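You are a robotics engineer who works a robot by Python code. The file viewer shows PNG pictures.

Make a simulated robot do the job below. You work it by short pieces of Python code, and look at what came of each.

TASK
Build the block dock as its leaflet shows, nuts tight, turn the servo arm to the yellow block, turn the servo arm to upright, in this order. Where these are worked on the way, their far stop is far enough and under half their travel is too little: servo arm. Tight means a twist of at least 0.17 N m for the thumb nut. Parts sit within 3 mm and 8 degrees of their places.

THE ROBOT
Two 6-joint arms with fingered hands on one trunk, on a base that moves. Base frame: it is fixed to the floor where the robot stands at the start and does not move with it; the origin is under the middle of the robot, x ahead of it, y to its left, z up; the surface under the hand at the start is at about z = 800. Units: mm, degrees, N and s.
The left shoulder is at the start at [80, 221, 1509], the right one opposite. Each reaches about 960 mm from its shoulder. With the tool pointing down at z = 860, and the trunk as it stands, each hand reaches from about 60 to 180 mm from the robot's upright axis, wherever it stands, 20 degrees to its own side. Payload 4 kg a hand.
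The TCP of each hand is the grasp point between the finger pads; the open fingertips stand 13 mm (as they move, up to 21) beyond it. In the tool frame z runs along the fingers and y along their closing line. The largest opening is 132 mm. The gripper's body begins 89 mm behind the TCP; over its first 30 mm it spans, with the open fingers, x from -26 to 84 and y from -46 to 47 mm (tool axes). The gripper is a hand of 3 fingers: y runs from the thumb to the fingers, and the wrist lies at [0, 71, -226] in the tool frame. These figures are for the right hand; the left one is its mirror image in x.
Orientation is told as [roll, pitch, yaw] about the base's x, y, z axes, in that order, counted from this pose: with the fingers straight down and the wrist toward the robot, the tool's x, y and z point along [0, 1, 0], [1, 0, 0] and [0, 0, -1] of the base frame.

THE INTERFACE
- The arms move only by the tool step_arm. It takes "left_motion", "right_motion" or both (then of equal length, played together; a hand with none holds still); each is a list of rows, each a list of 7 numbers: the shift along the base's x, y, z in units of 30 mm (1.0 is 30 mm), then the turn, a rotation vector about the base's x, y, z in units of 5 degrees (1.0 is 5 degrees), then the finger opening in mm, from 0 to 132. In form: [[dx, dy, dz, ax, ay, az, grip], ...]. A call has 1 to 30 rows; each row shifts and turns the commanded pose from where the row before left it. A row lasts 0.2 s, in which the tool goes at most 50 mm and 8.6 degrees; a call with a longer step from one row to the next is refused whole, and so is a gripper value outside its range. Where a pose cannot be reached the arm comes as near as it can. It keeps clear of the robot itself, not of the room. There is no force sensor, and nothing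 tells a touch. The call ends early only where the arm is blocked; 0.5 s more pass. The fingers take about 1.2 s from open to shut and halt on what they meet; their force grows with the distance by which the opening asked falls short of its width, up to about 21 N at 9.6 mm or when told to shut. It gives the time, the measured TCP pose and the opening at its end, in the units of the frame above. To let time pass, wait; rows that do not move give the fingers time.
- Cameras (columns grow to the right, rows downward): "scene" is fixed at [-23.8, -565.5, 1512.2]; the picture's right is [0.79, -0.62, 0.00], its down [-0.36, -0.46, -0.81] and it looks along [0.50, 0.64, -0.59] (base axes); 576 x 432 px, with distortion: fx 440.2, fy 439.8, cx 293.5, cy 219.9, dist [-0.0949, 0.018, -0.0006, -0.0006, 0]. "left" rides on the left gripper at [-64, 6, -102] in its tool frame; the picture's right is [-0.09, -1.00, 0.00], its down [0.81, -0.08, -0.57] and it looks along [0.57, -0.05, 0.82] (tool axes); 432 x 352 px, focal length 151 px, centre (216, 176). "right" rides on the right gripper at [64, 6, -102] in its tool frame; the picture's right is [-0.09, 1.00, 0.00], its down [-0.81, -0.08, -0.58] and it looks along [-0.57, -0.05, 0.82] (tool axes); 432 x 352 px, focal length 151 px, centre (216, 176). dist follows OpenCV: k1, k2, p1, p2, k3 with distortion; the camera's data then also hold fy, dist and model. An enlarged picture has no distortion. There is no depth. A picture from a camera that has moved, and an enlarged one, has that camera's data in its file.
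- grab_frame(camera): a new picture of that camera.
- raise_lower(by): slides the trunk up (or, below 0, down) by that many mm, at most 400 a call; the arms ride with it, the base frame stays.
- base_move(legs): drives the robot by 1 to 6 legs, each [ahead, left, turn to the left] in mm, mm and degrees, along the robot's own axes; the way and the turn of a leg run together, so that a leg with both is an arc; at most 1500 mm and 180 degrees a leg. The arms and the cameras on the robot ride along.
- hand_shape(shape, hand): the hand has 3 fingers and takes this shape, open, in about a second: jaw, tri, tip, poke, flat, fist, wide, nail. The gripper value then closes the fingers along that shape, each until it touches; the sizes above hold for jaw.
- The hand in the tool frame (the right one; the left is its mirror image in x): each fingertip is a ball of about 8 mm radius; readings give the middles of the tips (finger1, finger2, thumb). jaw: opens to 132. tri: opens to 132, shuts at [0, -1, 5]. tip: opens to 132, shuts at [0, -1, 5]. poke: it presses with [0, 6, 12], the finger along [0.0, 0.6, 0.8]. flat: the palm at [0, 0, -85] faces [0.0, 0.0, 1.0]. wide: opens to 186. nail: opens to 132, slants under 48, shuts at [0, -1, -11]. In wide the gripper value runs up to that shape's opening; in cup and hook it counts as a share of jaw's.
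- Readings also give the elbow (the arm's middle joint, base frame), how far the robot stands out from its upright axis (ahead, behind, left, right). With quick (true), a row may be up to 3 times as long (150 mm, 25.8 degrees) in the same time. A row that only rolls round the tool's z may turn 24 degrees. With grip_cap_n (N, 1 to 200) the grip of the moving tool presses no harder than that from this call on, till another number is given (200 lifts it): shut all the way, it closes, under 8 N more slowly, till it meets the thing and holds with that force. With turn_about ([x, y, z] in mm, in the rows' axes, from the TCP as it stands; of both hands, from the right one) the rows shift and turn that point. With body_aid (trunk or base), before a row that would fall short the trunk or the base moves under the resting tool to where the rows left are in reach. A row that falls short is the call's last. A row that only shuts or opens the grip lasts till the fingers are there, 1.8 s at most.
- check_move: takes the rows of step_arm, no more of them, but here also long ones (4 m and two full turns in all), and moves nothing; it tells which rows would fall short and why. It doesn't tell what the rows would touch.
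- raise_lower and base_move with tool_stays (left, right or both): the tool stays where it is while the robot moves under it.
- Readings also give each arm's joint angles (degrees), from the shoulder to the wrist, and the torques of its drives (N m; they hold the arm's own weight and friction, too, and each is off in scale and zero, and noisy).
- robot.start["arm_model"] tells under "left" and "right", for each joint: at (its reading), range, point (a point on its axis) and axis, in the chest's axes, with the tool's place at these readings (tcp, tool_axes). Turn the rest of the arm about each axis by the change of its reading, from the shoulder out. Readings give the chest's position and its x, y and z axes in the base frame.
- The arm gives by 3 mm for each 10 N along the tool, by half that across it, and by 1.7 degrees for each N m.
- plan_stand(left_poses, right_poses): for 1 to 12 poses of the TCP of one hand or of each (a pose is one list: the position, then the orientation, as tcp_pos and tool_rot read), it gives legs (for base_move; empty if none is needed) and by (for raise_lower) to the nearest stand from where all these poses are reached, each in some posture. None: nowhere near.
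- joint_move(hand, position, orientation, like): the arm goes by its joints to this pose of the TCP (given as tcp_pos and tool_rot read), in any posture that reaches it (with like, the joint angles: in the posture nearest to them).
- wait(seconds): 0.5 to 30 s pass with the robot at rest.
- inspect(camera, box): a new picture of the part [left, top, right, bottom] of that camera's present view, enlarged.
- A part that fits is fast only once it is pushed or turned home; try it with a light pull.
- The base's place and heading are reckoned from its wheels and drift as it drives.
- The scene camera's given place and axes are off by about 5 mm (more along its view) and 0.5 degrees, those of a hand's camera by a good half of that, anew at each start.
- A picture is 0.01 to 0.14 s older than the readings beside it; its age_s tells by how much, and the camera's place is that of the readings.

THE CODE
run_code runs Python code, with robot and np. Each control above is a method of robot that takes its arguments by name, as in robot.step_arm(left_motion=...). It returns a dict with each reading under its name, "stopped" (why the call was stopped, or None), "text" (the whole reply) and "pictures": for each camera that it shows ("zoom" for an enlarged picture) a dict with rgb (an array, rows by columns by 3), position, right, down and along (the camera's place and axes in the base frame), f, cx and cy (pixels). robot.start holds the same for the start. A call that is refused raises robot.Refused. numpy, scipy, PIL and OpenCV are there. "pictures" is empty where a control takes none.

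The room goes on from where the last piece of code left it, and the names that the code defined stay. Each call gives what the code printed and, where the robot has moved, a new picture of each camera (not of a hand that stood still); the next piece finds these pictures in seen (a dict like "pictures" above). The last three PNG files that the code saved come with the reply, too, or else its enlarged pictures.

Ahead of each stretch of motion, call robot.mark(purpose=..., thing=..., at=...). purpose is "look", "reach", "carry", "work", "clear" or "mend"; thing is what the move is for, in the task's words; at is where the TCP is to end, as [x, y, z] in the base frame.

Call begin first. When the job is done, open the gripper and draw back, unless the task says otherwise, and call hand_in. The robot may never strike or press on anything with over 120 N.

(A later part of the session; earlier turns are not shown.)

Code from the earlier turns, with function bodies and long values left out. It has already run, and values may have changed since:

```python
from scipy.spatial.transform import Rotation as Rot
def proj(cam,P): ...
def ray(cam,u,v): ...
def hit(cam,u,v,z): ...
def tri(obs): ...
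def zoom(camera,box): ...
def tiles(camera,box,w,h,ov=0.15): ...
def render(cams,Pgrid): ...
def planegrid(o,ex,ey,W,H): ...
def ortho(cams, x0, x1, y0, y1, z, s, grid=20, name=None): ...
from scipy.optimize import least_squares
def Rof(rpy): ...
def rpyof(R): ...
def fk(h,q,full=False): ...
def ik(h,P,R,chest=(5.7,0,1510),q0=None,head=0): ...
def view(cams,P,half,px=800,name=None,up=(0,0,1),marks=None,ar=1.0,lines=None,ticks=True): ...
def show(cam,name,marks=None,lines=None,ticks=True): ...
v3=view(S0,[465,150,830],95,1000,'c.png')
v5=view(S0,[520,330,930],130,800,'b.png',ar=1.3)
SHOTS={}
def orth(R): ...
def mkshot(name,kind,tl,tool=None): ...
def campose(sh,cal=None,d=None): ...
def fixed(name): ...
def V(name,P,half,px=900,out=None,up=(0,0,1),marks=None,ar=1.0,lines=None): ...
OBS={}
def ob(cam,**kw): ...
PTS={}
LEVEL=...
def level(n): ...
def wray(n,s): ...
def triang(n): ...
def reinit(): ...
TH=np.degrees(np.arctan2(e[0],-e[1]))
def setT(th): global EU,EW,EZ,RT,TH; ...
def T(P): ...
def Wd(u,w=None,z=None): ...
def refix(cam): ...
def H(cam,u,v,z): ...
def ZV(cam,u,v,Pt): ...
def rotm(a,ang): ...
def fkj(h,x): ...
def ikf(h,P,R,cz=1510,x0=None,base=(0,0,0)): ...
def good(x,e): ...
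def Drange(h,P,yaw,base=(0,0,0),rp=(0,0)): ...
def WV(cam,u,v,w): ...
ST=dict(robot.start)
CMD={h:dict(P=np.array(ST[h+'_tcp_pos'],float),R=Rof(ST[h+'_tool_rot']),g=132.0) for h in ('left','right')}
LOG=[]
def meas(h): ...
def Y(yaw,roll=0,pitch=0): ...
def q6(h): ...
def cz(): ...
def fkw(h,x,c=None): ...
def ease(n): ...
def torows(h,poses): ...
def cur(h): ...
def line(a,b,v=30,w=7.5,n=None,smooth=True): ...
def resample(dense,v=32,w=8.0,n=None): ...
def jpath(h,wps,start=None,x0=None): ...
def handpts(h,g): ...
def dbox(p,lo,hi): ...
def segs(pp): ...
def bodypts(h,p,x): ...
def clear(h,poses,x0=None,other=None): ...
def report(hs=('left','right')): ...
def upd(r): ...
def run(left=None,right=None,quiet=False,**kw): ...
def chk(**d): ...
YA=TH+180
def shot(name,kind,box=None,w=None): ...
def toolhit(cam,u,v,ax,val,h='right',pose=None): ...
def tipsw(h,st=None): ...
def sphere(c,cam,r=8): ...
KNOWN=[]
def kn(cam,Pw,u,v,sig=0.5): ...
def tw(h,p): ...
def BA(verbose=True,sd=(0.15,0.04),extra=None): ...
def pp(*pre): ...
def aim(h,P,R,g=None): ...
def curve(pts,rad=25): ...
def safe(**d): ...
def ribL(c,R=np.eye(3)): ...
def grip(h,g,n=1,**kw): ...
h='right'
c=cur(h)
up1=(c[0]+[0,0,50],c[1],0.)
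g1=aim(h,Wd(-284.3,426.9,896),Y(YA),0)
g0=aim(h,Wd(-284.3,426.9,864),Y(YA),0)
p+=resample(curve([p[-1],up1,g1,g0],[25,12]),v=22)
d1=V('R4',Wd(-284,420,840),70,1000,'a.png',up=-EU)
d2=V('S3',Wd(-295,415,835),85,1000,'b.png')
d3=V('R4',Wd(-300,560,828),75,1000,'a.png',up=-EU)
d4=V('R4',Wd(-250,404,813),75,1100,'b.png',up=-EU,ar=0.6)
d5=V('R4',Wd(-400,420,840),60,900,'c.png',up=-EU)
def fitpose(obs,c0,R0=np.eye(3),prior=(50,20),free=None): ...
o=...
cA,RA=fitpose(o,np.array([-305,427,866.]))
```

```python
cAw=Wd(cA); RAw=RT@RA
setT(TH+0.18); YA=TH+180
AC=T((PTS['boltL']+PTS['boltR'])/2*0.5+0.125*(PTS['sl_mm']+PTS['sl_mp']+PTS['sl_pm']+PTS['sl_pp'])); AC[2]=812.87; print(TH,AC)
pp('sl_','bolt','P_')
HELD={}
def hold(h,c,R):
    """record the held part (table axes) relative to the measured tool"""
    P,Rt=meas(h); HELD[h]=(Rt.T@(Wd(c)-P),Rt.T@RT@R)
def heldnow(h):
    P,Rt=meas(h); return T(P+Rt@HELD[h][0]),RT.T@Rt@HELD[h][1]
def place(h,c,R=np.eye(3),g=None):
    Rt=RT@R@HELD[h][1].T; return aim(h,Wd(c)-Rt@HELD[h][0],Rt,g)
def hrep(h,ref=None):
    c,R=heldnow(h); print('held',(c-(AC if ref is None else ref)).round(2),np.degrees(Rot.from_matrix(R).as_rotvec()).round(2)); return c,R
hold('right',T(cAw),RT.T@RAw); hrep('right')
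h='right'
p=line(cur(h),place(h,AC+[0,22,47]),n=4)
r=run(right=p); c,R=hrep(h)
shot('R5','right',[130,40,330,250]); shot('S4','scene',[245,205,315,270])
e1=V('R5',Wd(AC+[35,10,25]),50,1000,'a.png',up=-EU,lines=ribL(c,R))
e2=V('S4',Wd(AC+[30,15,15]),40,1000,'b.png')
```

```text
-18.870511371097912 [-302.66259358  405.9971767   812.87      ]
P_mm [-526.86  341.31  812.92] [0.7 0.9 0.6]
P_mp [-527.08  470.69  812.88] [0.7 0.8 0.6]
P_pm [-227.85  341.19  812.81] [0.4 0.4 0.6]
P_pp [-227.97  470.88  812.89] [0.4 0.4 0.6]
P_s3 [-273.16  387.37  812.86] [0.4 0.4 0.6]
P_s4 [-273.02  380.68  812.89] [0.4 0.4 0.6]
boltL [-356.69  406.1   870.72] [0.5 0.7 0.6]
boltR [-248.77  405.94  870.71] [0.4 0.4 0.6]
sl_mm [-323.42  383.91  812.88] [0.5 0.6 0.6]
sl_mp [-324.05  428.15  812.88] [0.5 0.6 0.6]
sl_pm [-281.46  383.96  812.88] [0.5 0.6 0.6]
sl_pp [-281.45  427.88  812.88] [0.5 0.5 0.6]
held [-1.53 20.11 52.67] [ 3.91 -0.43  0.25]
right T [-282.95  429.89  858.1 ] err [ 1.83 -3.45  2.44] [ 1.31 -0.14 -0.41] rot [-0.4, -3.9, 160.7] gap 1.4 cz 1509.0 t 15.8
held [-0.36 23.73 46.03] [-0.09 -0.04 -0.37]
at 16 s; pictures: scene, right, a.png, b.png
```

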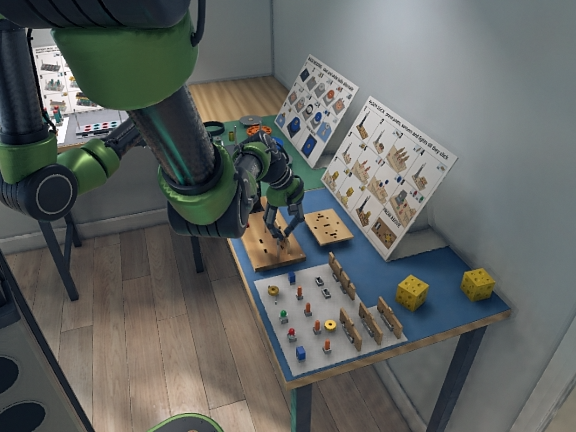

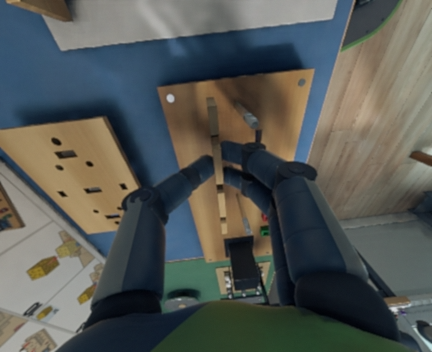

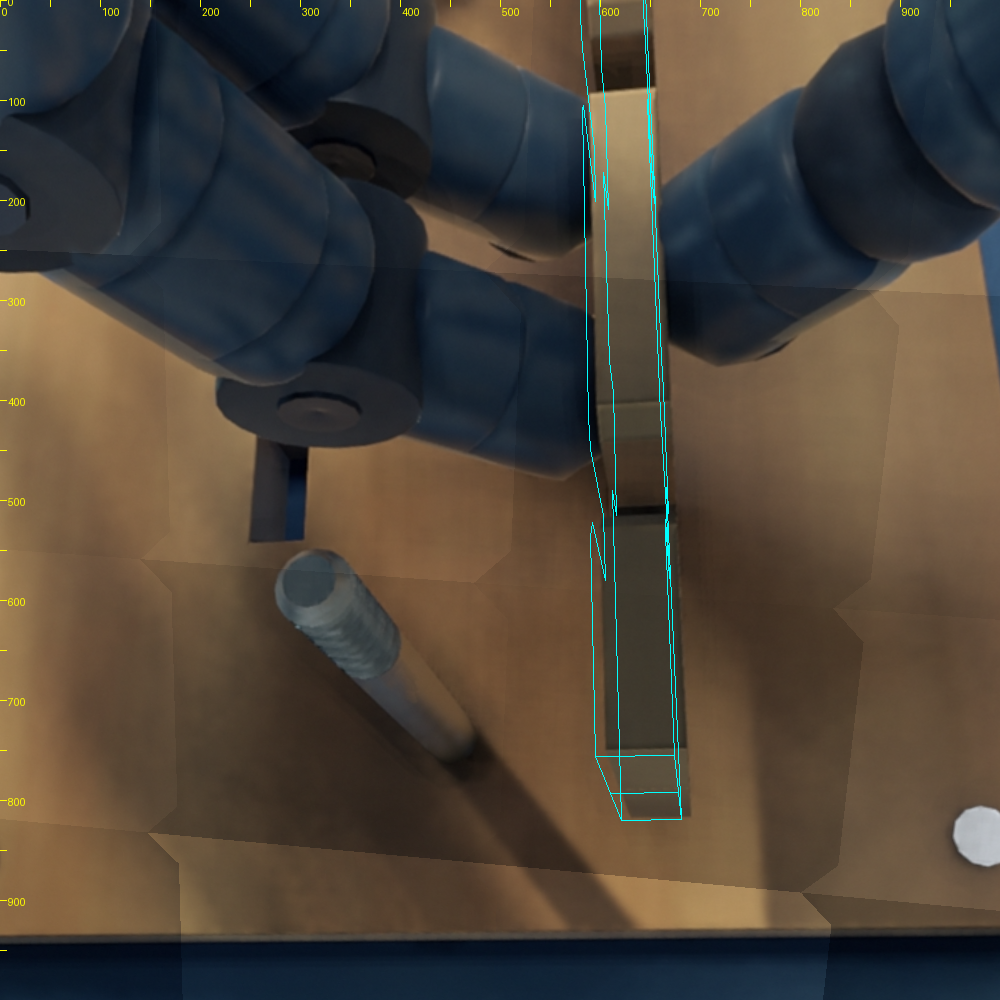

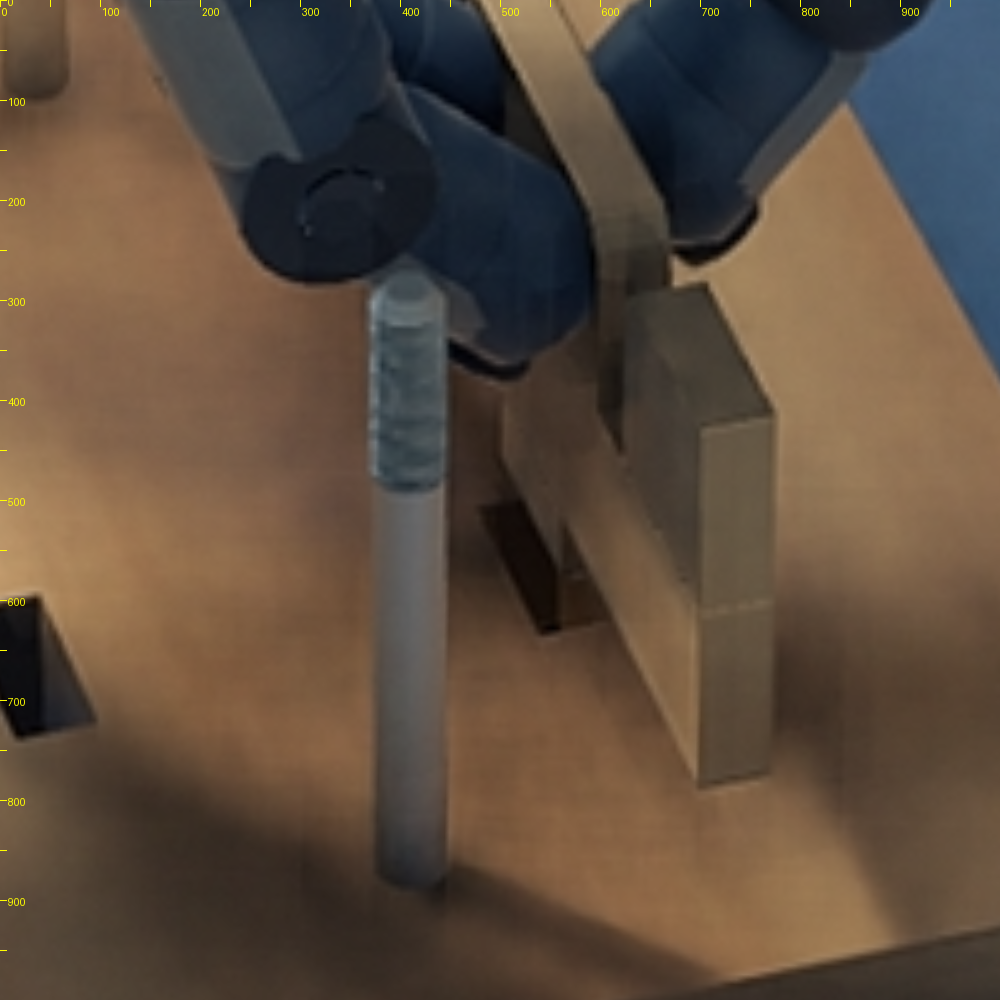

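```python
def locate(obs,sd=(0.5,0.2)):
    """obs: (cam,u,v,name or table point) of one hand-camera shot"""
    sn=obs[0][0]['shot']; sh=SHOTS[sn]
    D=[cam['Rphys'].T@ray(cam,u,v) for cam,u,v,n in obs]; Pw=[PTS[n] if isinstance(n,str) else Wd(n) for cam,u,v,n in obs]
    def f(x):
        p,R=campose(sh,None,x); return np.r_[np.concatenate([np.cross(P-p,R@d)/0.15 for P,d in zip(Pw,D)]),x/np.array([sd[0]]*3+[sd[1]]*3)]
    s=least_squares(f,np.zeros(6),loss='soft_l1',f_scale=2); sh['d']=s.x
    print('located',sn,s.x.round(2),'res',[round(float(np.linalg.norm(s.fun[3*i:3*i+3])*0.15),2) for i in range(len(D))])
locate([(e1,308,580,'boltR'),(e1,983,836,'rv_pp'),(e1,249,543,'P_s4'),(e1,304,540,'P_s3')])
o=[(e1,606,749,(65,-3,-.3)),(e1,686,748,(65,3,-.3)),(e1,630,817,(65,-3,-36)),(e1,690,815,(65,3,-36)),(e1,589,94,(5.3,-2.9,0)),(e1,655,88,(5.3,2.9,0)),
   (e2,701,431,(65,-2.9,0)),(e2,774,413,(65,2.9,0)),(e2,697,788,(65,-3,-36)),(e2,771,772,(65,3,-36)),(e2,706,283,(47.3,2.9,0))]
c,R=fitpose(o,AC+[0,22,46]); print(c-AC)
print(SHOTS['R5']['pos']-meas('right')[0], meas('right')[1].T@(SHOTS['R5']['pos']-meas('right')[0]), SHOTS['R4']['tool'][1].T@(SHOTS['R4']['pos']-SHOTS['R4']['tool'][0]))
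for l in LOG: print(l['clock'],l['right_tcp_pos'],l['right_tool_rot'],l['left_tcp_pos'],l['left_tool_rot'],l['chest position'],l['right_joint angles'])
```

```text
located R5 [ 0.52 -0.5   0.27  0.05  0.12  0.01] res [0.06, 0.08, 0.15, 0.08]
centre [-303.01  429.63  860.05] rot [-0.04 -0.09 -0.22] sd [0.11 0.12 0.23 0.21 0.19 0.14] res [0.1, 0.02, 0.12, 0.03, 0.11, 0.11, 0.3, 0.14, 0.09, 0.16, 0.29]
[-0.34566308 23.634238   47.17622876]
[-19.8 -60.9 101.9] [  63.30967546    5.49302755 -102.20651467] [  63.8759842     6.07559996 -100.21075655]
6.9 [523.3, -52.6, 927.6] [-0.2, 1.0, 160.8] [362.7, 398.4, 945.0] [0.1, -0.4, -110.2] [2.5, 0.6, 1509.8] [-27.5, 5.5, 0.0, 93.0, -30.5, -70.4, -130.0]
9.3 [477.3, -57.3, 845.7] [0.3, 0.3, 160.7] [362.7, 398.3, 945.1] [0.1, -0.4, -110.2] [2.3, 0.6, 1509.8] [-29.8, 0.4, 0.0, 85.5, -34.0, -61.7, -121.0]
10.8 [477.1, -57.1, 845.4] [0.3, 0.3, 160.7] [362.6, 398.4, 945.1] [0.1, -0.4, -110.2] [2.2, 0.6, 1509.8] [-29.8, 0.4, 0.0, 85.5, -33.9, -61.7, -121.0]
14.6 [495.5, 130.9, 864.9] [0.0, 0.1, 161.3] [362.5, 398.8, 944.9] [0.1, -0.4, -110.2] [2.1, 1.3, 1509.0] [-47.1, 22.1, 0.0, 59.9, -39.2, -68.5, -103.5]
15.8 [498.3, 128.7, 858.1] [-0.4, -3.9, 160.7] [362.7, 398.8, 944.9] [0.1, -0.4, -110.2] [2.3, 1.2, 1509.0] [-45.2, 23.3, 0.0, 57.8, -35.0, -67.5, -105.5]
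at 16 s; pictures: none, as the robot has not moved
```

```python
for i in range(2):
    r=robot.grab_frame(camera='right'); print(r['text'][:600]); c_=r['pictures']['right']; print(c_['position'],c_['right'],c_['along'])
print(SHOTS['R5']['pos'],[t['position'].tolist() for t in SHOTS['R5']['tiles']][::4])
print(seen['right']['position'] if 'right' in seen else None)
for n in ('R1','R2','R3','R4','R5'):
    s=SHOTS[n]; print(n,(s['tool'][1].T@(s['pos']-s['tool'][0])).round(2),[t['position'].tolist() for t in s['tiles']][0],[t['position'].tolist() for t in s['tiles']][-1], (s['tool'][1].T@s['R'][:,2]).round(4))
```

```text
taken
[478.5  67.8 960. ] [-0.907   0.4156  0.069 ] [ 0.1885  0.5469 -0.8158]
taken
[478.5  67.8 960. ] [-0.907   0.4156  0.069 ] [ 0.1885  0.5469 -0.8158]
[478.5  67.8 960. ] [[478.5, 67.8, 960.0], [478.5, 67.8, 960.0], [478.5, 67.8, 960.0], [478.5, 67.8, 960.0], [478.5, 67.8, 960.0]]
[478.5  67.8 960. ]
R1 [  61.91    7.06 -100.86] [494.5, -108.5, 1028.1] [494.5, -108.5, 1028.1] [-0.5705 -0.0545  0.8195]
R2 [  63.53    5.69 -101.7 ] [450.6, -114.7, 947.7] [450.6, -114.7, 947.7] [-0.5725 -0.0543  0.8181]
R3 [  63.63    5.66 -101.7 ] [450.4, -114.6, 947.4] [450.4, -114.6, 947.4] [-0.5729 -0.0536  0.8179]
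R4 [  63.88    6.08 -100.21] [469.1, 72.4, 965.1] [469.1, 72.4, 965.1] [-0.5719 -0.0537  0.8186]
R5 [  63.31    5.49 -102.21] [478.5, 67.8, 960.0] [478.5, 67.8, 960.0] [-0.5727 -0.0527  0.8181]
at 16 s; pictures: none, as the robot has not moved
```

```python
MOUNT={}
for h,n in (('right','R0'),('left','L0')):
    s=SHOTS[n]; P=np.array(robot.start[h+'_tcp_pos']); R=Rof(robot.start[h+'_tool_rot']); MOUNT[h]=(R.T@(s['pos']-P),R.T@s['R']); print(h,MOUNT[h][0].round(2),MOUNT[h][1].round(4).tolist())
s=SHOTS['L1']; print('L1',s['tool'][1].T@(s['pos']-s['tool'][0]))
Ms=[MOUNT['right'][1]]+[SHOTS[n]['tool'][1].T@SHOTS[n]['R'] for n in ('R2','R3','R5')]+[np.diag([-1,1,1])@MOUNT['left'][1]@np.diag([-1,1,1])]
print([m.round(3)[:,0].tolist() for m in Ms])
Mr=orth(np.mean(Ms,0)); pm=np.mean([MOUNT['right'][0],MOUNT['left'][0]*[-1,1,1],[63.63,5.66,-101.7]],0)
MOUNT={'right':(pm,Mr),'left':(pm*[-1,1,1],np.diag([-1,1,1])@Mr@np.diag([-1,1,1]))}; print(pm,Mr.round(4))
def toolof(h,pos,Rc):
    Rt=Rc@MOUNT[h][1].T; return pos-Rt@MOUNT[h][0],Rt
def meas(h):
    c=robot.grab_frame(camera=h)['pictures'][h]
    return toolof(h,np.array(c['position'],float),orth(np.array([c['right'],c['down'],c['along']]).T))
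for n,s in SHOTS.items():
    if s['kind']!='scene': s['tool']=toolof(s['kind'],s['pos'],s['R'])
def tws(n,p): P,R=SHOTS[n]['tool']; return P+R@np.array(p,float)
tp=[('R1',[-12,24.9,5.6]),('R1',[12,24.9,5.6]),('R1',[0,-25.6,4.3]),('L1',[0,-25.5,4.4]),('L1',[12,25.2,5.6]),('L1',[-12,25.2,5.6]),('R1',[12,24.9,5.6]),('R1',[0,-25.6,4.3])]
KNOWN=[(k[0],k[1],tws(*t),k[3]) for k,t in zip(KNOWN,tp)]
ob(e1,boltR=(308,580),rv_pp=(983,836),P_s4=(249,543),P_s3=(304,540))
for k in [('B_pm','R2'),('B_pm','R1')]: OBS.pop(k,None)
reinit(); sg=BA(sd=(0.3,0.12))
pp('sl_','P_','bolt','A_','B_','C1','D_c')
```

```text
right [  64.33    4.73 -101.53] [[-0.0898, -0.8153, -0.572], [0.996, -0.0749, -0.0496], [-0.0024, -0.5741, 0.8188]]
left [ -63.63    7.41 -101.69] [[-0.091, 0.8144, 0.5731], [-0.9958, -0.0744, -0.0524], [-0.0, -0.5755, 0.8178]]
L1 [ -62.2314341     3.11471468 -102.78952847]
[[-0.09, 0.996, -0.002], [-0.093, 0.996, 0.001], [-0.093, 0.996, 0.0], [-0.092, 0.996, -0.001], [-0.091, 0.996, 0.0]]
[  63.86288224    5.93379954 -101.63921872] [[-0.0919 -0.8146 -0.5726]
 [ 0.9958 -0.0754 -0.0525]
 [-0.0004 -0.575   0.8181]]
scene [ 2.1  -2.75  1.09  0.4   0.37  0.39] +- [1.52 1.22 1.39 0.06 0.08 0.07]
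left [-0.56  0.71 -2.07 -0.01 -0.14 -0.22] +- [0.42 0.47 0.72 0.15 0.12 0.11]
right [-1.73  0.95  2.31  0.02  0.35  0.03] +- [0.28 0.31 0.51 0.08 0.09 0.09]
rms 0.209 worst [(('tip1', 'R1'), 0.98), (('tip3', 'L1'), 0.77), (('tip6', 'S1'), 0.68), (('tip4', 'L1'), 0.62), (('tip5', 'L1'), 0.61), (('tip2', 'R1'), 0.47), (('sockG', 'S0'), 0.47), (('C3_pp', 'R0'), 0.46)]
shot d {'L1': [-0.05, -0.01, 0.02, -0.05, -0.07, -0.03], 'R0': [0.1, -0.09, -0.02, 0.03, 0.01, 0.07], 'R1': [-0.24, -0.17, -0.71, 0.0, -0.04, -0.03], 'R2': [0.07, 0.29, 0.19, -0.09, 0.07, 0.02], 'R4': [0.0, 0.56, 0.14, -0.05, 0.02, -0.03], 'R5': [0.25, -0.25, 0.1, 0.05, 0.09, 0.01]}
A_mm [-186.57  467.47  846.74] [0.3 0.4 0.5]
A_mp [-186.54  473.43  846.73] [0.3 0.4 0.5]
A_pm [-56.57 467.4  846.79] [0.3 0.3 0.5]
A_pp [-56.52 473.34 846.74] [0.3 0.3 0.5]
B_mm [-186.66  512.71  846.79] [0.3 0.4 0.5]
B_mp [-186.57  518.56  846.79] [0.3 0.4 0.5]
B_pm [-56.89 512.05 846.77] [0.4 0.4 0.5]
B_pp [-56.51 518.16 846.8 ] [0.3 0.3 0.5]
C1_mm [-23.39 467.42 837.64] [0.4 0.4 0.6]
C1_mp [-23.46 472.99 837.51] [0.4 0.4 0.6]
C1_pm [ 65.95 467.58 837.65] [0.5 0.5 0.6]
C1_pp [ 66.45 473.31 837.56] [0.5 0.5 0.6]
D_c [-311.63  560.81  828.67] [0.4 0.4 0.6]
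P_mm [-527.98  341.29  812.87] [0.5 0.8 0.5]
P_mp [-527.88  470.66  812.84] [0.6 0.8 0.5]
P_pm [-228.93  340.68  812.78] [0.4 0.4 0.5]
P_pp [-228.8   470.39  812.85] [0.3 0.3 0.5]
P_s3 [-274.16  386.96  812.82] [0.3 0.4 0.5]
P_s4 [-274.06  380.18  812.87] [0.3 0.4 0.5]
boltL [-357.73  405.84  870.64] [0.4 0.6 0.6]
boltR [-249.79  405.5   870.63] [0.3 0.3 0.6]
sl_mm [-324.43  383.54  812.84] [0.4 0.5 0.5]
sl_mp [-324.97  427.79  812.84] [0.4 0.5 0.5]
sl_pm [-282.47  383.54  812.84] [0.4 0.5 0.5]
sl_pp [-282.37  427.45  812.84] [0.4 0.5 0.5]
at 16 s; pictures: none, as the robot has not moved
```

```python
def setAC():
    global AC
    AC=T((PTS['boltL']+PTS['boltR'])/2*0.5+0.125*(PTS['sl_mm']+PTS['sl_mp']+PTS['sl_pm']+PTS['sl_pp'])); AC[2]=np.mean([PTS[k][2] for k in ('sl_mm','P_pm','P_pp')]); print('AC',AC.round(2))
setAC(); setT(TH-0.1); YA=TH+180; setAC(); pp('bolt','P_p','P_m')
c,R=fitpose(o,AC+[0,22,46]); print(c-AC)
hold('right',c,R); print(HELD['right'][0])
def aim(h,P,R,g=None):
    Pm,Rm=meas(h); return (np.array(P,float)+CMD[h]['P']-Pm,(CMD[h]['R']@Rm.T)@R, CMD[h]['g'] if g is None else float(g))
h='right'
a=place(h,AC+[0,22,46]); b=place(h,AC+[0,22,41])
r=run(right=line(cur(h),a,n=2)+line(a,b,n=3)); c,R=hrep(h)
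shot('R6','right',[130,40,330,250]); shot('S5','scene',[245,205,315,270])
e1=V('R6',Wd(AC+[35,10,25]),50,1000,'a.png',up=-EU,lines=ribL(c,R))
e2=V('S5',Wd(AC+[30,15,15]),40,1000,'b.png',lines=ribL(AC+[0,22,41]))
```

```text
AC [-303.66  405.63  812.82]
AC [-304.37  405.1   812.82]
P_mm [-528.57  340.36  812.87] [0.5 0.8 0.5]
P_mp [-528.7   469.74  812.84] [0.6 0.8 0.5]
P_pm [-229.52  340.28  812.78] [0.4 0.4 0.5]
P_pp [-229.62  469.99  812.85] [0.3 0.3 0.5]
boltL [-358.43  405.21  870.64] [0.4 0.6 0.6]
boltR [-250.49  405.07  870.63] [0.3 0.3 0.6]
centre [-304.64  428.84  860.14] rot [-0.06 -0.02 -0.26] sd [0.11 0.12 0.24 0.21 0.2  0.14] res [0.13, 0.06, 0.18, 0.06, 0.14, 0.15, 0.37, 0.18, 0.13, 0.11, 0.32]
[-0.26990348 23.7428609  47.32216461]
[-20.38784639   1.28320135  -1.27356853]
right T [-284.95  426.87  852.33] err [ 0.32 -4.33  3.  ] [ 1.3  -0.08 -0.26] rot [-0.5, -3.8, 161.2] gap 1.5 cz 1509.0 t 17.3
held [-0.96 20.56 41.03] [0.   0.05 0.19]
at 17 s; pictures: scene, right, a.png, b.png
```

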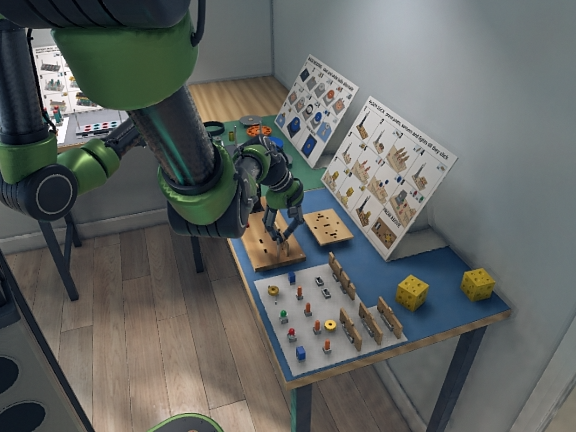

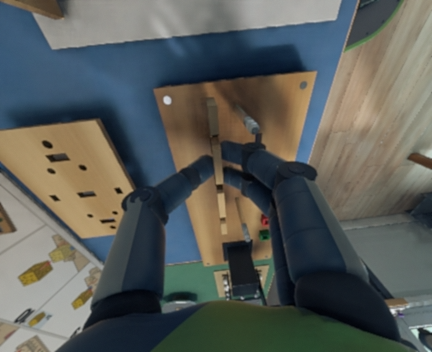

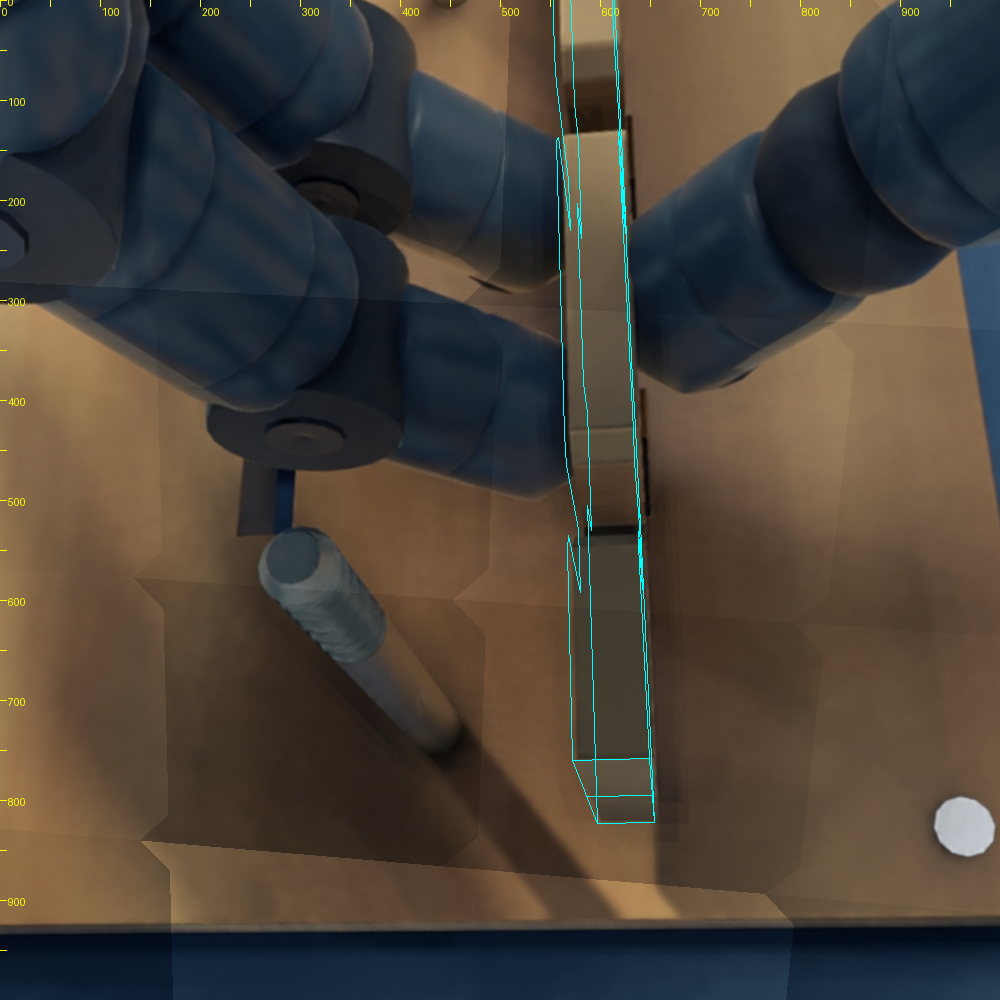

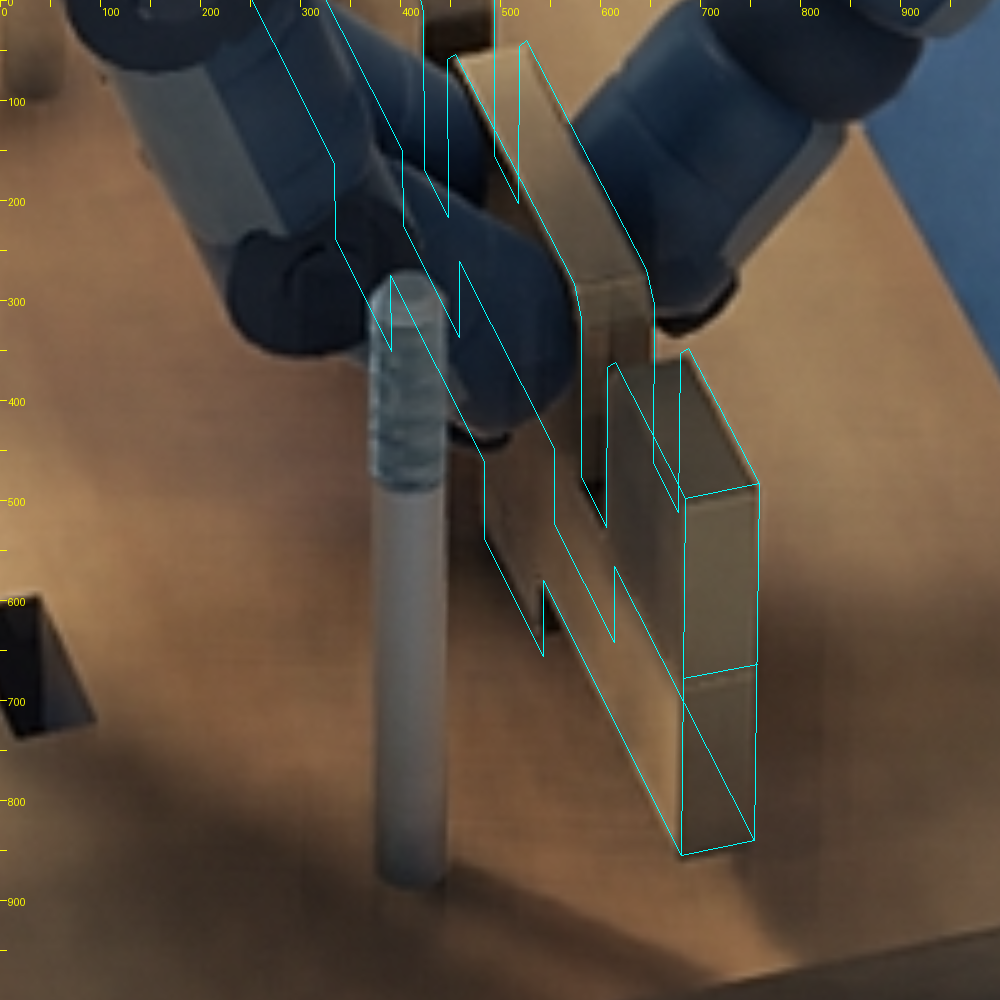

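```python
def rel(h,d=(0,0,0),rv=(0,0,0),g=None,base=None,about=None):
    """commanded pose shifted by d and turned by rv (table axes)"""
    c=base or cur(h); Q=Rot.from_rotvec(np.radians(Wd(rv))).as_matrix(); P=c[0]
    if about is not None: a=Wd(about); P=P+a-Q@a
    return (P+Wd(d),Q@c[1],c[2] if g is None else float(g))
h='right'
r=run(right=line(cur(h),rel(h,(0.2,0.2,-5.6)),n=3))
CMD_A=cur(h)
shot('S6','scene',[245,205,315,270])
e2=V('S6',Wd(AC+[30,15,15]),40,1000,'b.png',lines=ribL(AC+[0,22,36]))
```

```text
right T [-283.57  427.01  847.35] err [ 1.49 -4.38  3.63] [ 1.3  -0.06 -0.23] rot [-0.5, -3.8, 161.2] gap 1.5 cz 1509.0 t 18.5
at 19 s; pictures: scene, right, b.png
```

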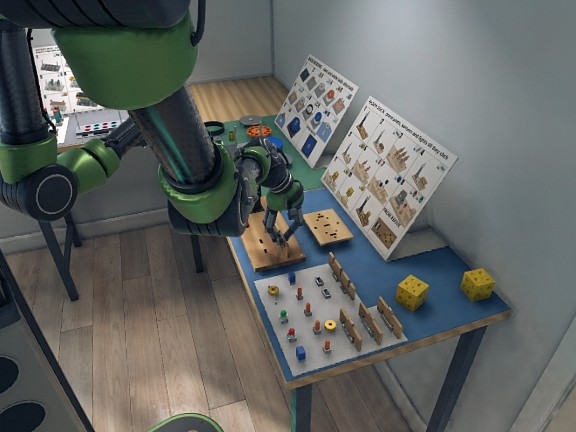

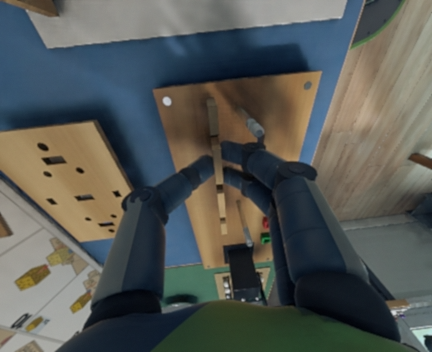

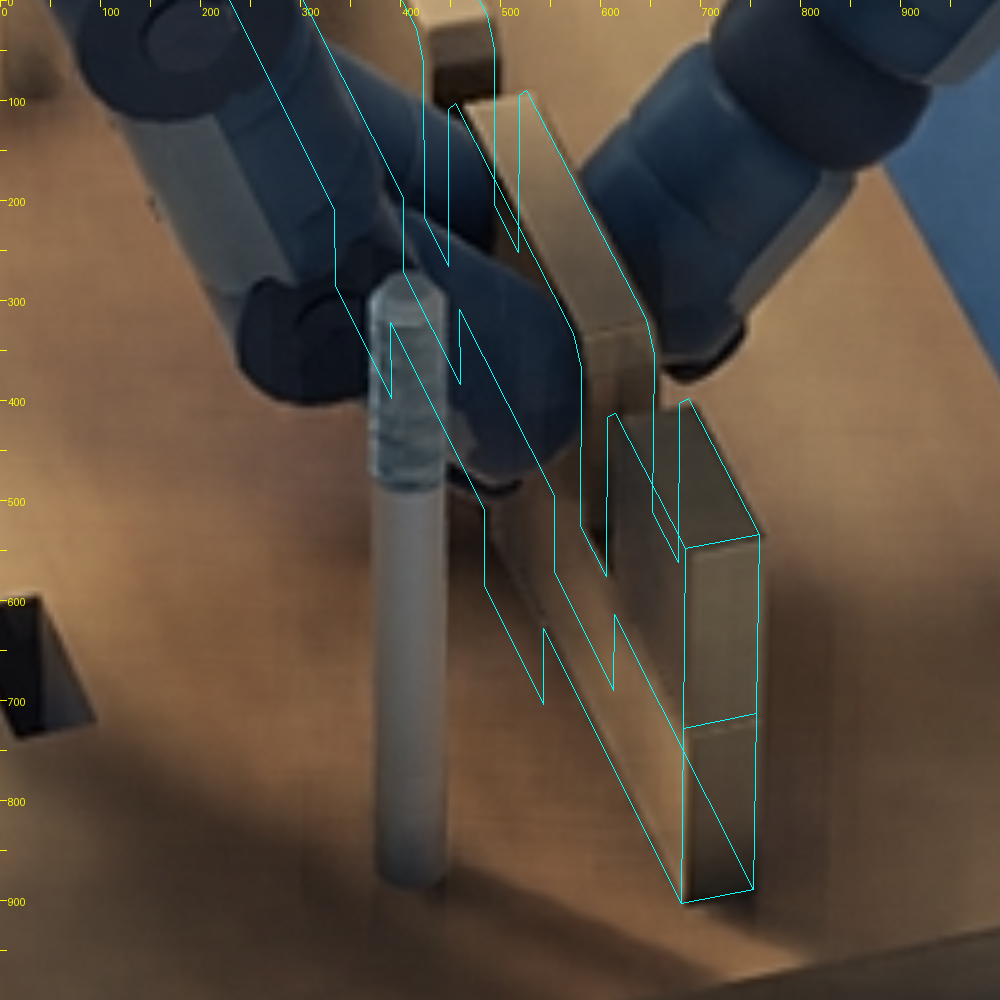

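```python
h='right'
cB=T(np.mean([PTS[k] for k in ('B_mm','B_mp','B_pm','B_pp')],0)); print(cB)
OFFt=np.array([3.3,-3.7,2.65]); Rl=CMD_A[1]
robot.mark(purpose='clear',thing='long rib',at=Wd(AC+[21,22,80]).round(1).tolist())
r=grip(h,20)
c=cur(h); u1=(c[0]+[0,0,50],Rl,20.)
gB=(Wd(cB+[21,0.6,-1.2]-OFFt),Rl,20.); gB1=(gB[0]+[0,0,50],Rl,20.)
p=resample(curve([c,u1,gB1,gB],[14,25]),v=24)
clear(h,p)
robot.mark(purpose='reach',thing='long rib',at=Wd(cB+[21,0.6,-1.2]).round(1).tolist())
if safe(right=p): r=run(right=p)
shot('R7','right',[130,40,330,250]); shot('S7','scene',[235,190,320,280])
e1=V('R7',Wd(cB+[25,0,-5]),60,900,'a.png',up=-EU,lines=ribL(cB))
e2=V('S7',Wd(AC+[10,10,20]),70,1000,'b.png',lines=ribL(AC+[0,22,36]))
```

```text
[-122.55621139  515.15671265  846.78698352]
right T [-283.91  427.09  847.65] err [ 1.16 -4.31  3.92] [ 1.29 -0.06 -0.23] rot [-0.5, -3.8, 161.2] gap 19.5 cz 1509.0 t 19.7
right 14 rows {'servo': 126, 'leaf': 105, 'low': 828, 'arm': 120} end q [ -23.    9.   76.  -26.  -59. -130.]  []
right T [-103.23  514.51  846.32] err [ 1.63 -4.95  3.38] [ 1.25 -0.18 -0.3 ] rot [-0.3, -4.0, 161.1] gap 19.9 cz 1509.9 t 23.0
at 23 s; pictures: scene, right, a.png, b.png
```

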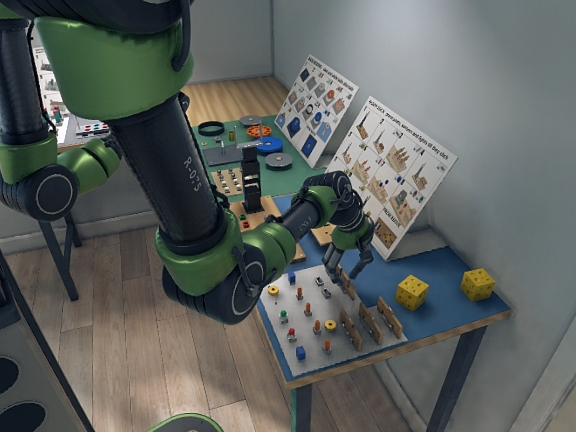

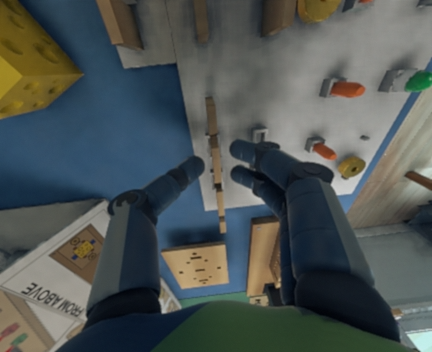

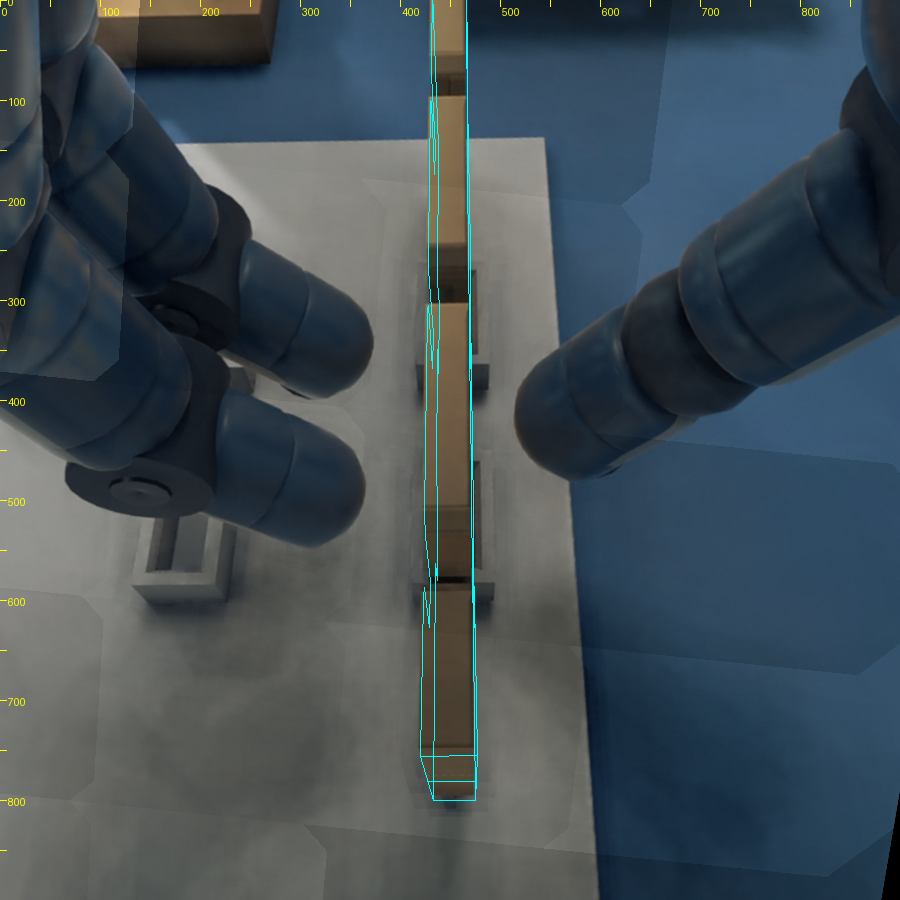

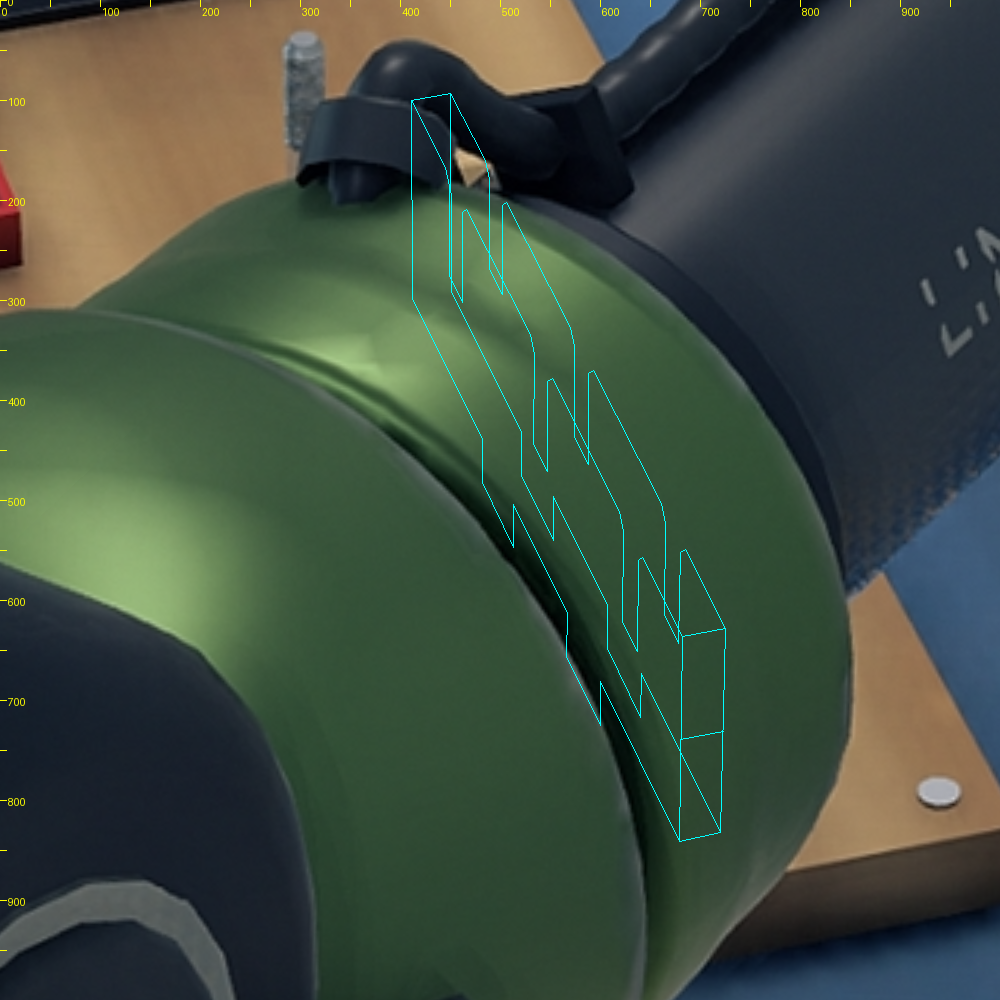

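```python
h='right'
r=run(right=[rel(h,(0,0.6,0),g=12),rel(h,(0,0.6,0),g=12)][:1]+[rel(h,(0,0.6,0),g=0)]); print(ST['right_fingertips'])
if ST['right_finger_gap']>4: r=grip(h,0)
c=cur(h); g0=rel(h,(-1.0,-44,12),base=CMD_A,g=0); g1=rel(h,(-1.0,-44,54),base=CMD_A,g=0)
p=line(c,(c[0]+[0,0,12],c[1],0.),n=2,smooth=False)
u1=(c[0]+[0,0,58],c[1],0.)
p+=resample(curve([p[-1],u1,g1,g0],[25,10]),v=22)
clear(h,p)
robot.mark(purpose='carry',thing='long rib',at=Wd(AC+[21,-22,35]).round(1).tolist())
if safe(right=p): r=run(right=p)
shot('R8','right',[110,40,330,250]); shot('S8','scene',[240,200,315,270])
e1=V('R8',Wd(AC+[25,-10,25]),60,1000,'a.png',up=-EU)
e2=V('S8',Wd(AC+[25,-5,20]),55,1000,'b.png',lines=ribL(AC+[0,-22,47]))
```

```text
right T [-101.26  515.38  845.83] err [ 3.6  -4.68  2.9 ] [ 1.2   0.01 -0.26] rot [-0.3, -4.0, 161.2] gap 5.6 cz 1509.9 t 24.7
[[11.8, 6.3, 4.7], [-11.9, 7.1, 5.2], [-0.4, -14.6, 4.2]]
right T [-101.22  515.25  845.83] err [ 3.64 -4.81  2.89] [ 1.17  0.   -0.28] rot [-0.3, -4.0, 161.2] gap 5.8 cz 1509.9 t 25.2
right 18 rows {'servo': 127, 'leaf': 112, 'low': 835, 'arm': 88} end q [ -49.   21.   60.  -34.  -70. -104.]  []
right T [-289.54  386.97  861.87] err [-3.47 -0.42  6.14] [1.7  0.33 0.51] rot [-0.9, -3.5, 162.0] gap 7.2 cz 1510.1 t 29.4
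at 29 s; pictures: scene, right, a.png, b.png
```

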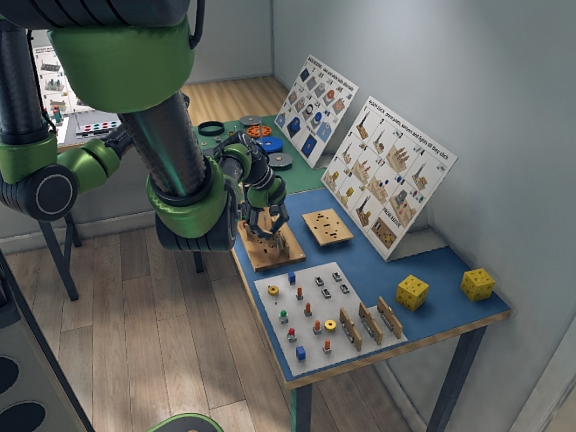

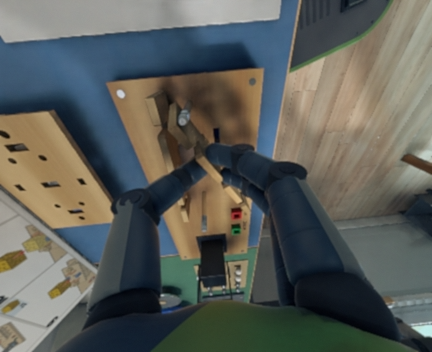

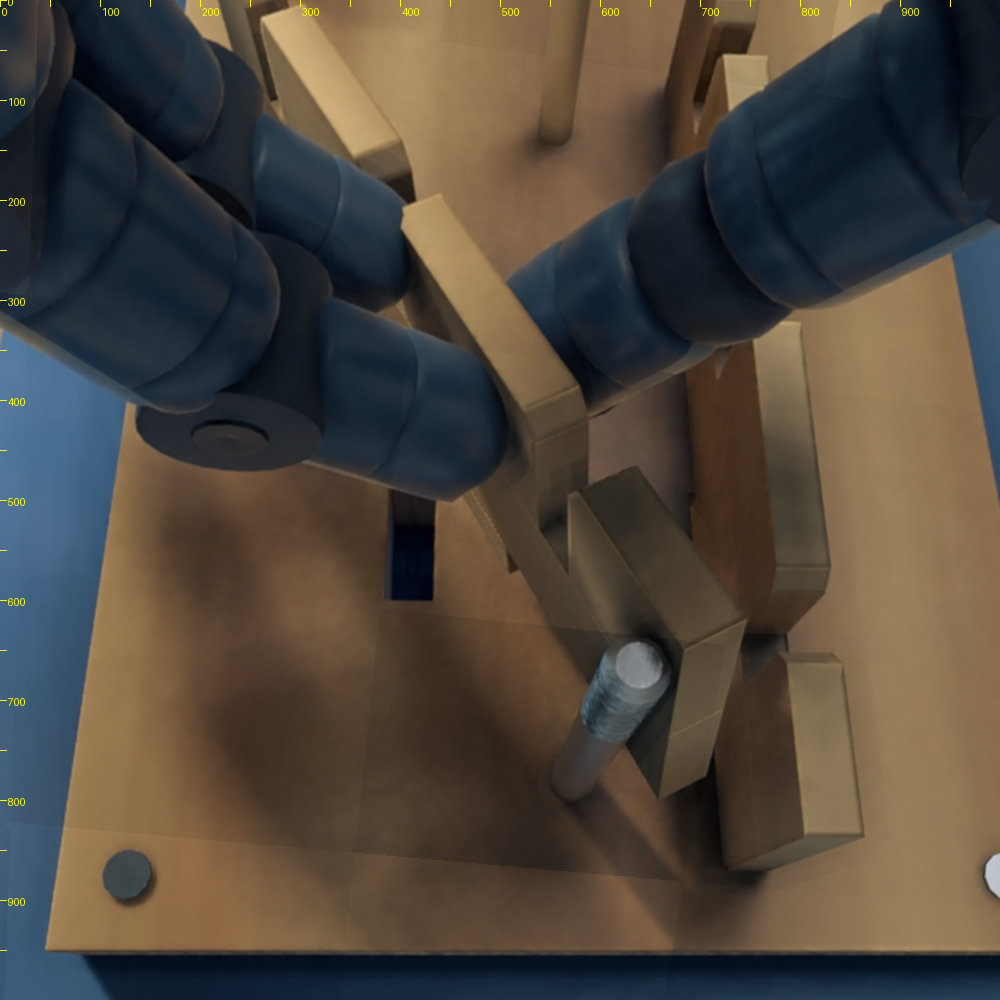

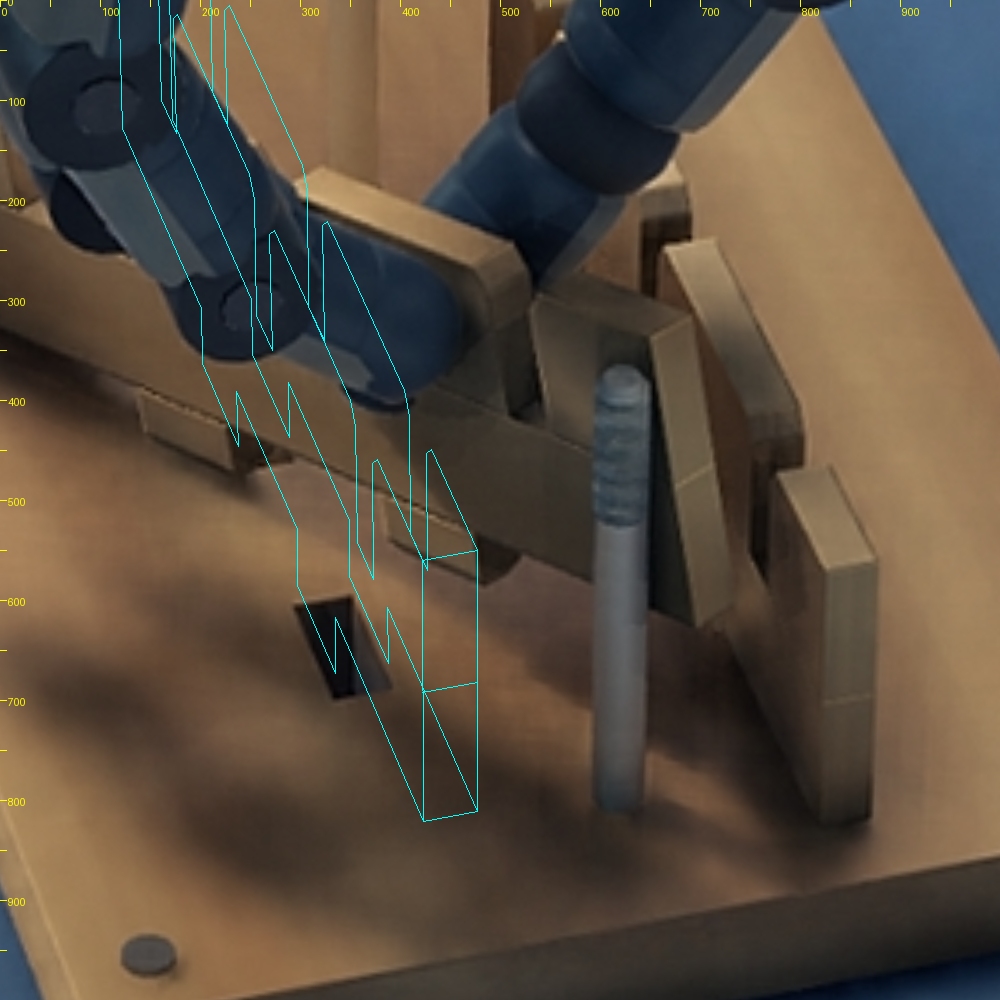

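```python
print(ST['right_fingertips'],ST['right_joint torques'],LOG[-4]['right_joint torques'])
locate([(e1,637,664,'boltR'),(e1,127,874,'rv_pm'),(e1,385,600,'P_s4'),(e1,433,600,'P_s3'),(e1,46,949,'P_pm')])
o=[(e1,684,649,(65,-3,-.3)),(e1,746,621,(65,3,-.3)),(e1,661,797,(65,-3,-36)),(e1,707,775,(65,3,-36)),(e1,402,206,(5.3,-2.9,0)),(e1,442,194,(5.3,2.9,0)),(e1,261,18,(-36.7,-2.9,0)),(e1,296,9,(-36.7,2.9,0)),
   (e2,649,338,(65,-2.9,0)),(e2,691,316,(65,2.9,0)),(e2,695,627,(65,-3,-36)),(e2,735,606,(65,3,-36)),(e2,323,168,(5.3,2.9,0))]
c,R=fitpose(o,AC+[0,-28,48],prior=(50,60)); print(c-AC)
for m in [(65,0,0),(65,0,-36),(21,0,-44),(-21,0,-44),(-65,0,-36),(21,0,-6)]: print(m,(R@np.array(m)+c-AC).round(1))
print('tips',(T(tipsw('right'))-AC).round(1))
_=V('S8',Wd(AC+[0,-15,20]),75,1000,'b.png',lines=ribL(c,R)+ribL(AC+[0,22,36]))
```

```text
[[11.9, -1.3, 1.4], [-11.9, 9.0, 5.0], [0.1, -15.5, 3.4]] [-2.15, 5.41, 1.97, 0.02, 1.38, -1.13, -0.12] [-0.21, 9.63, 1.77, 7.62, -0.53, 0.35, -0.13]
located R8 [ 0.04  0.31 -0.78  0.06  0.14  0.08] res [0.07, 0.06, 0.04, 0.09, 0.09]
centre [-308.76  382.27  861.  ] rot [  2.97 -11.96  26.81] sd [0.11 0.08 0.16 0.24 0.14 0.1 ] res [0.11, 0.29, 0.26, 0.15, 1.27, 0.24, 0.07, 1.06, 0.21, 0.11, 0.36, 0.21, 0.23]
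[ -4.39620963 -22.82661574  48.17270568]
(65, 0, 0) [52.3  5.9 61.9]
(65, 0, -36) [59.   9.4 26.7]
(21, 0, -44) [22.2 -9.3  9.6]
(-21, 0, -44) [-14.4 -27.8   0.7]
(-65, 0, -36) [-54.3 -48.1  -0.8]
(21, 0, -6) [ 15.  -13.   46.7]
tips [[ 28.  -17.1  49.3]
 [  4.3 -28.   46.7]
 [ 15.9  -3.2  46.6]]
at 29 s; pictures: b.png
```

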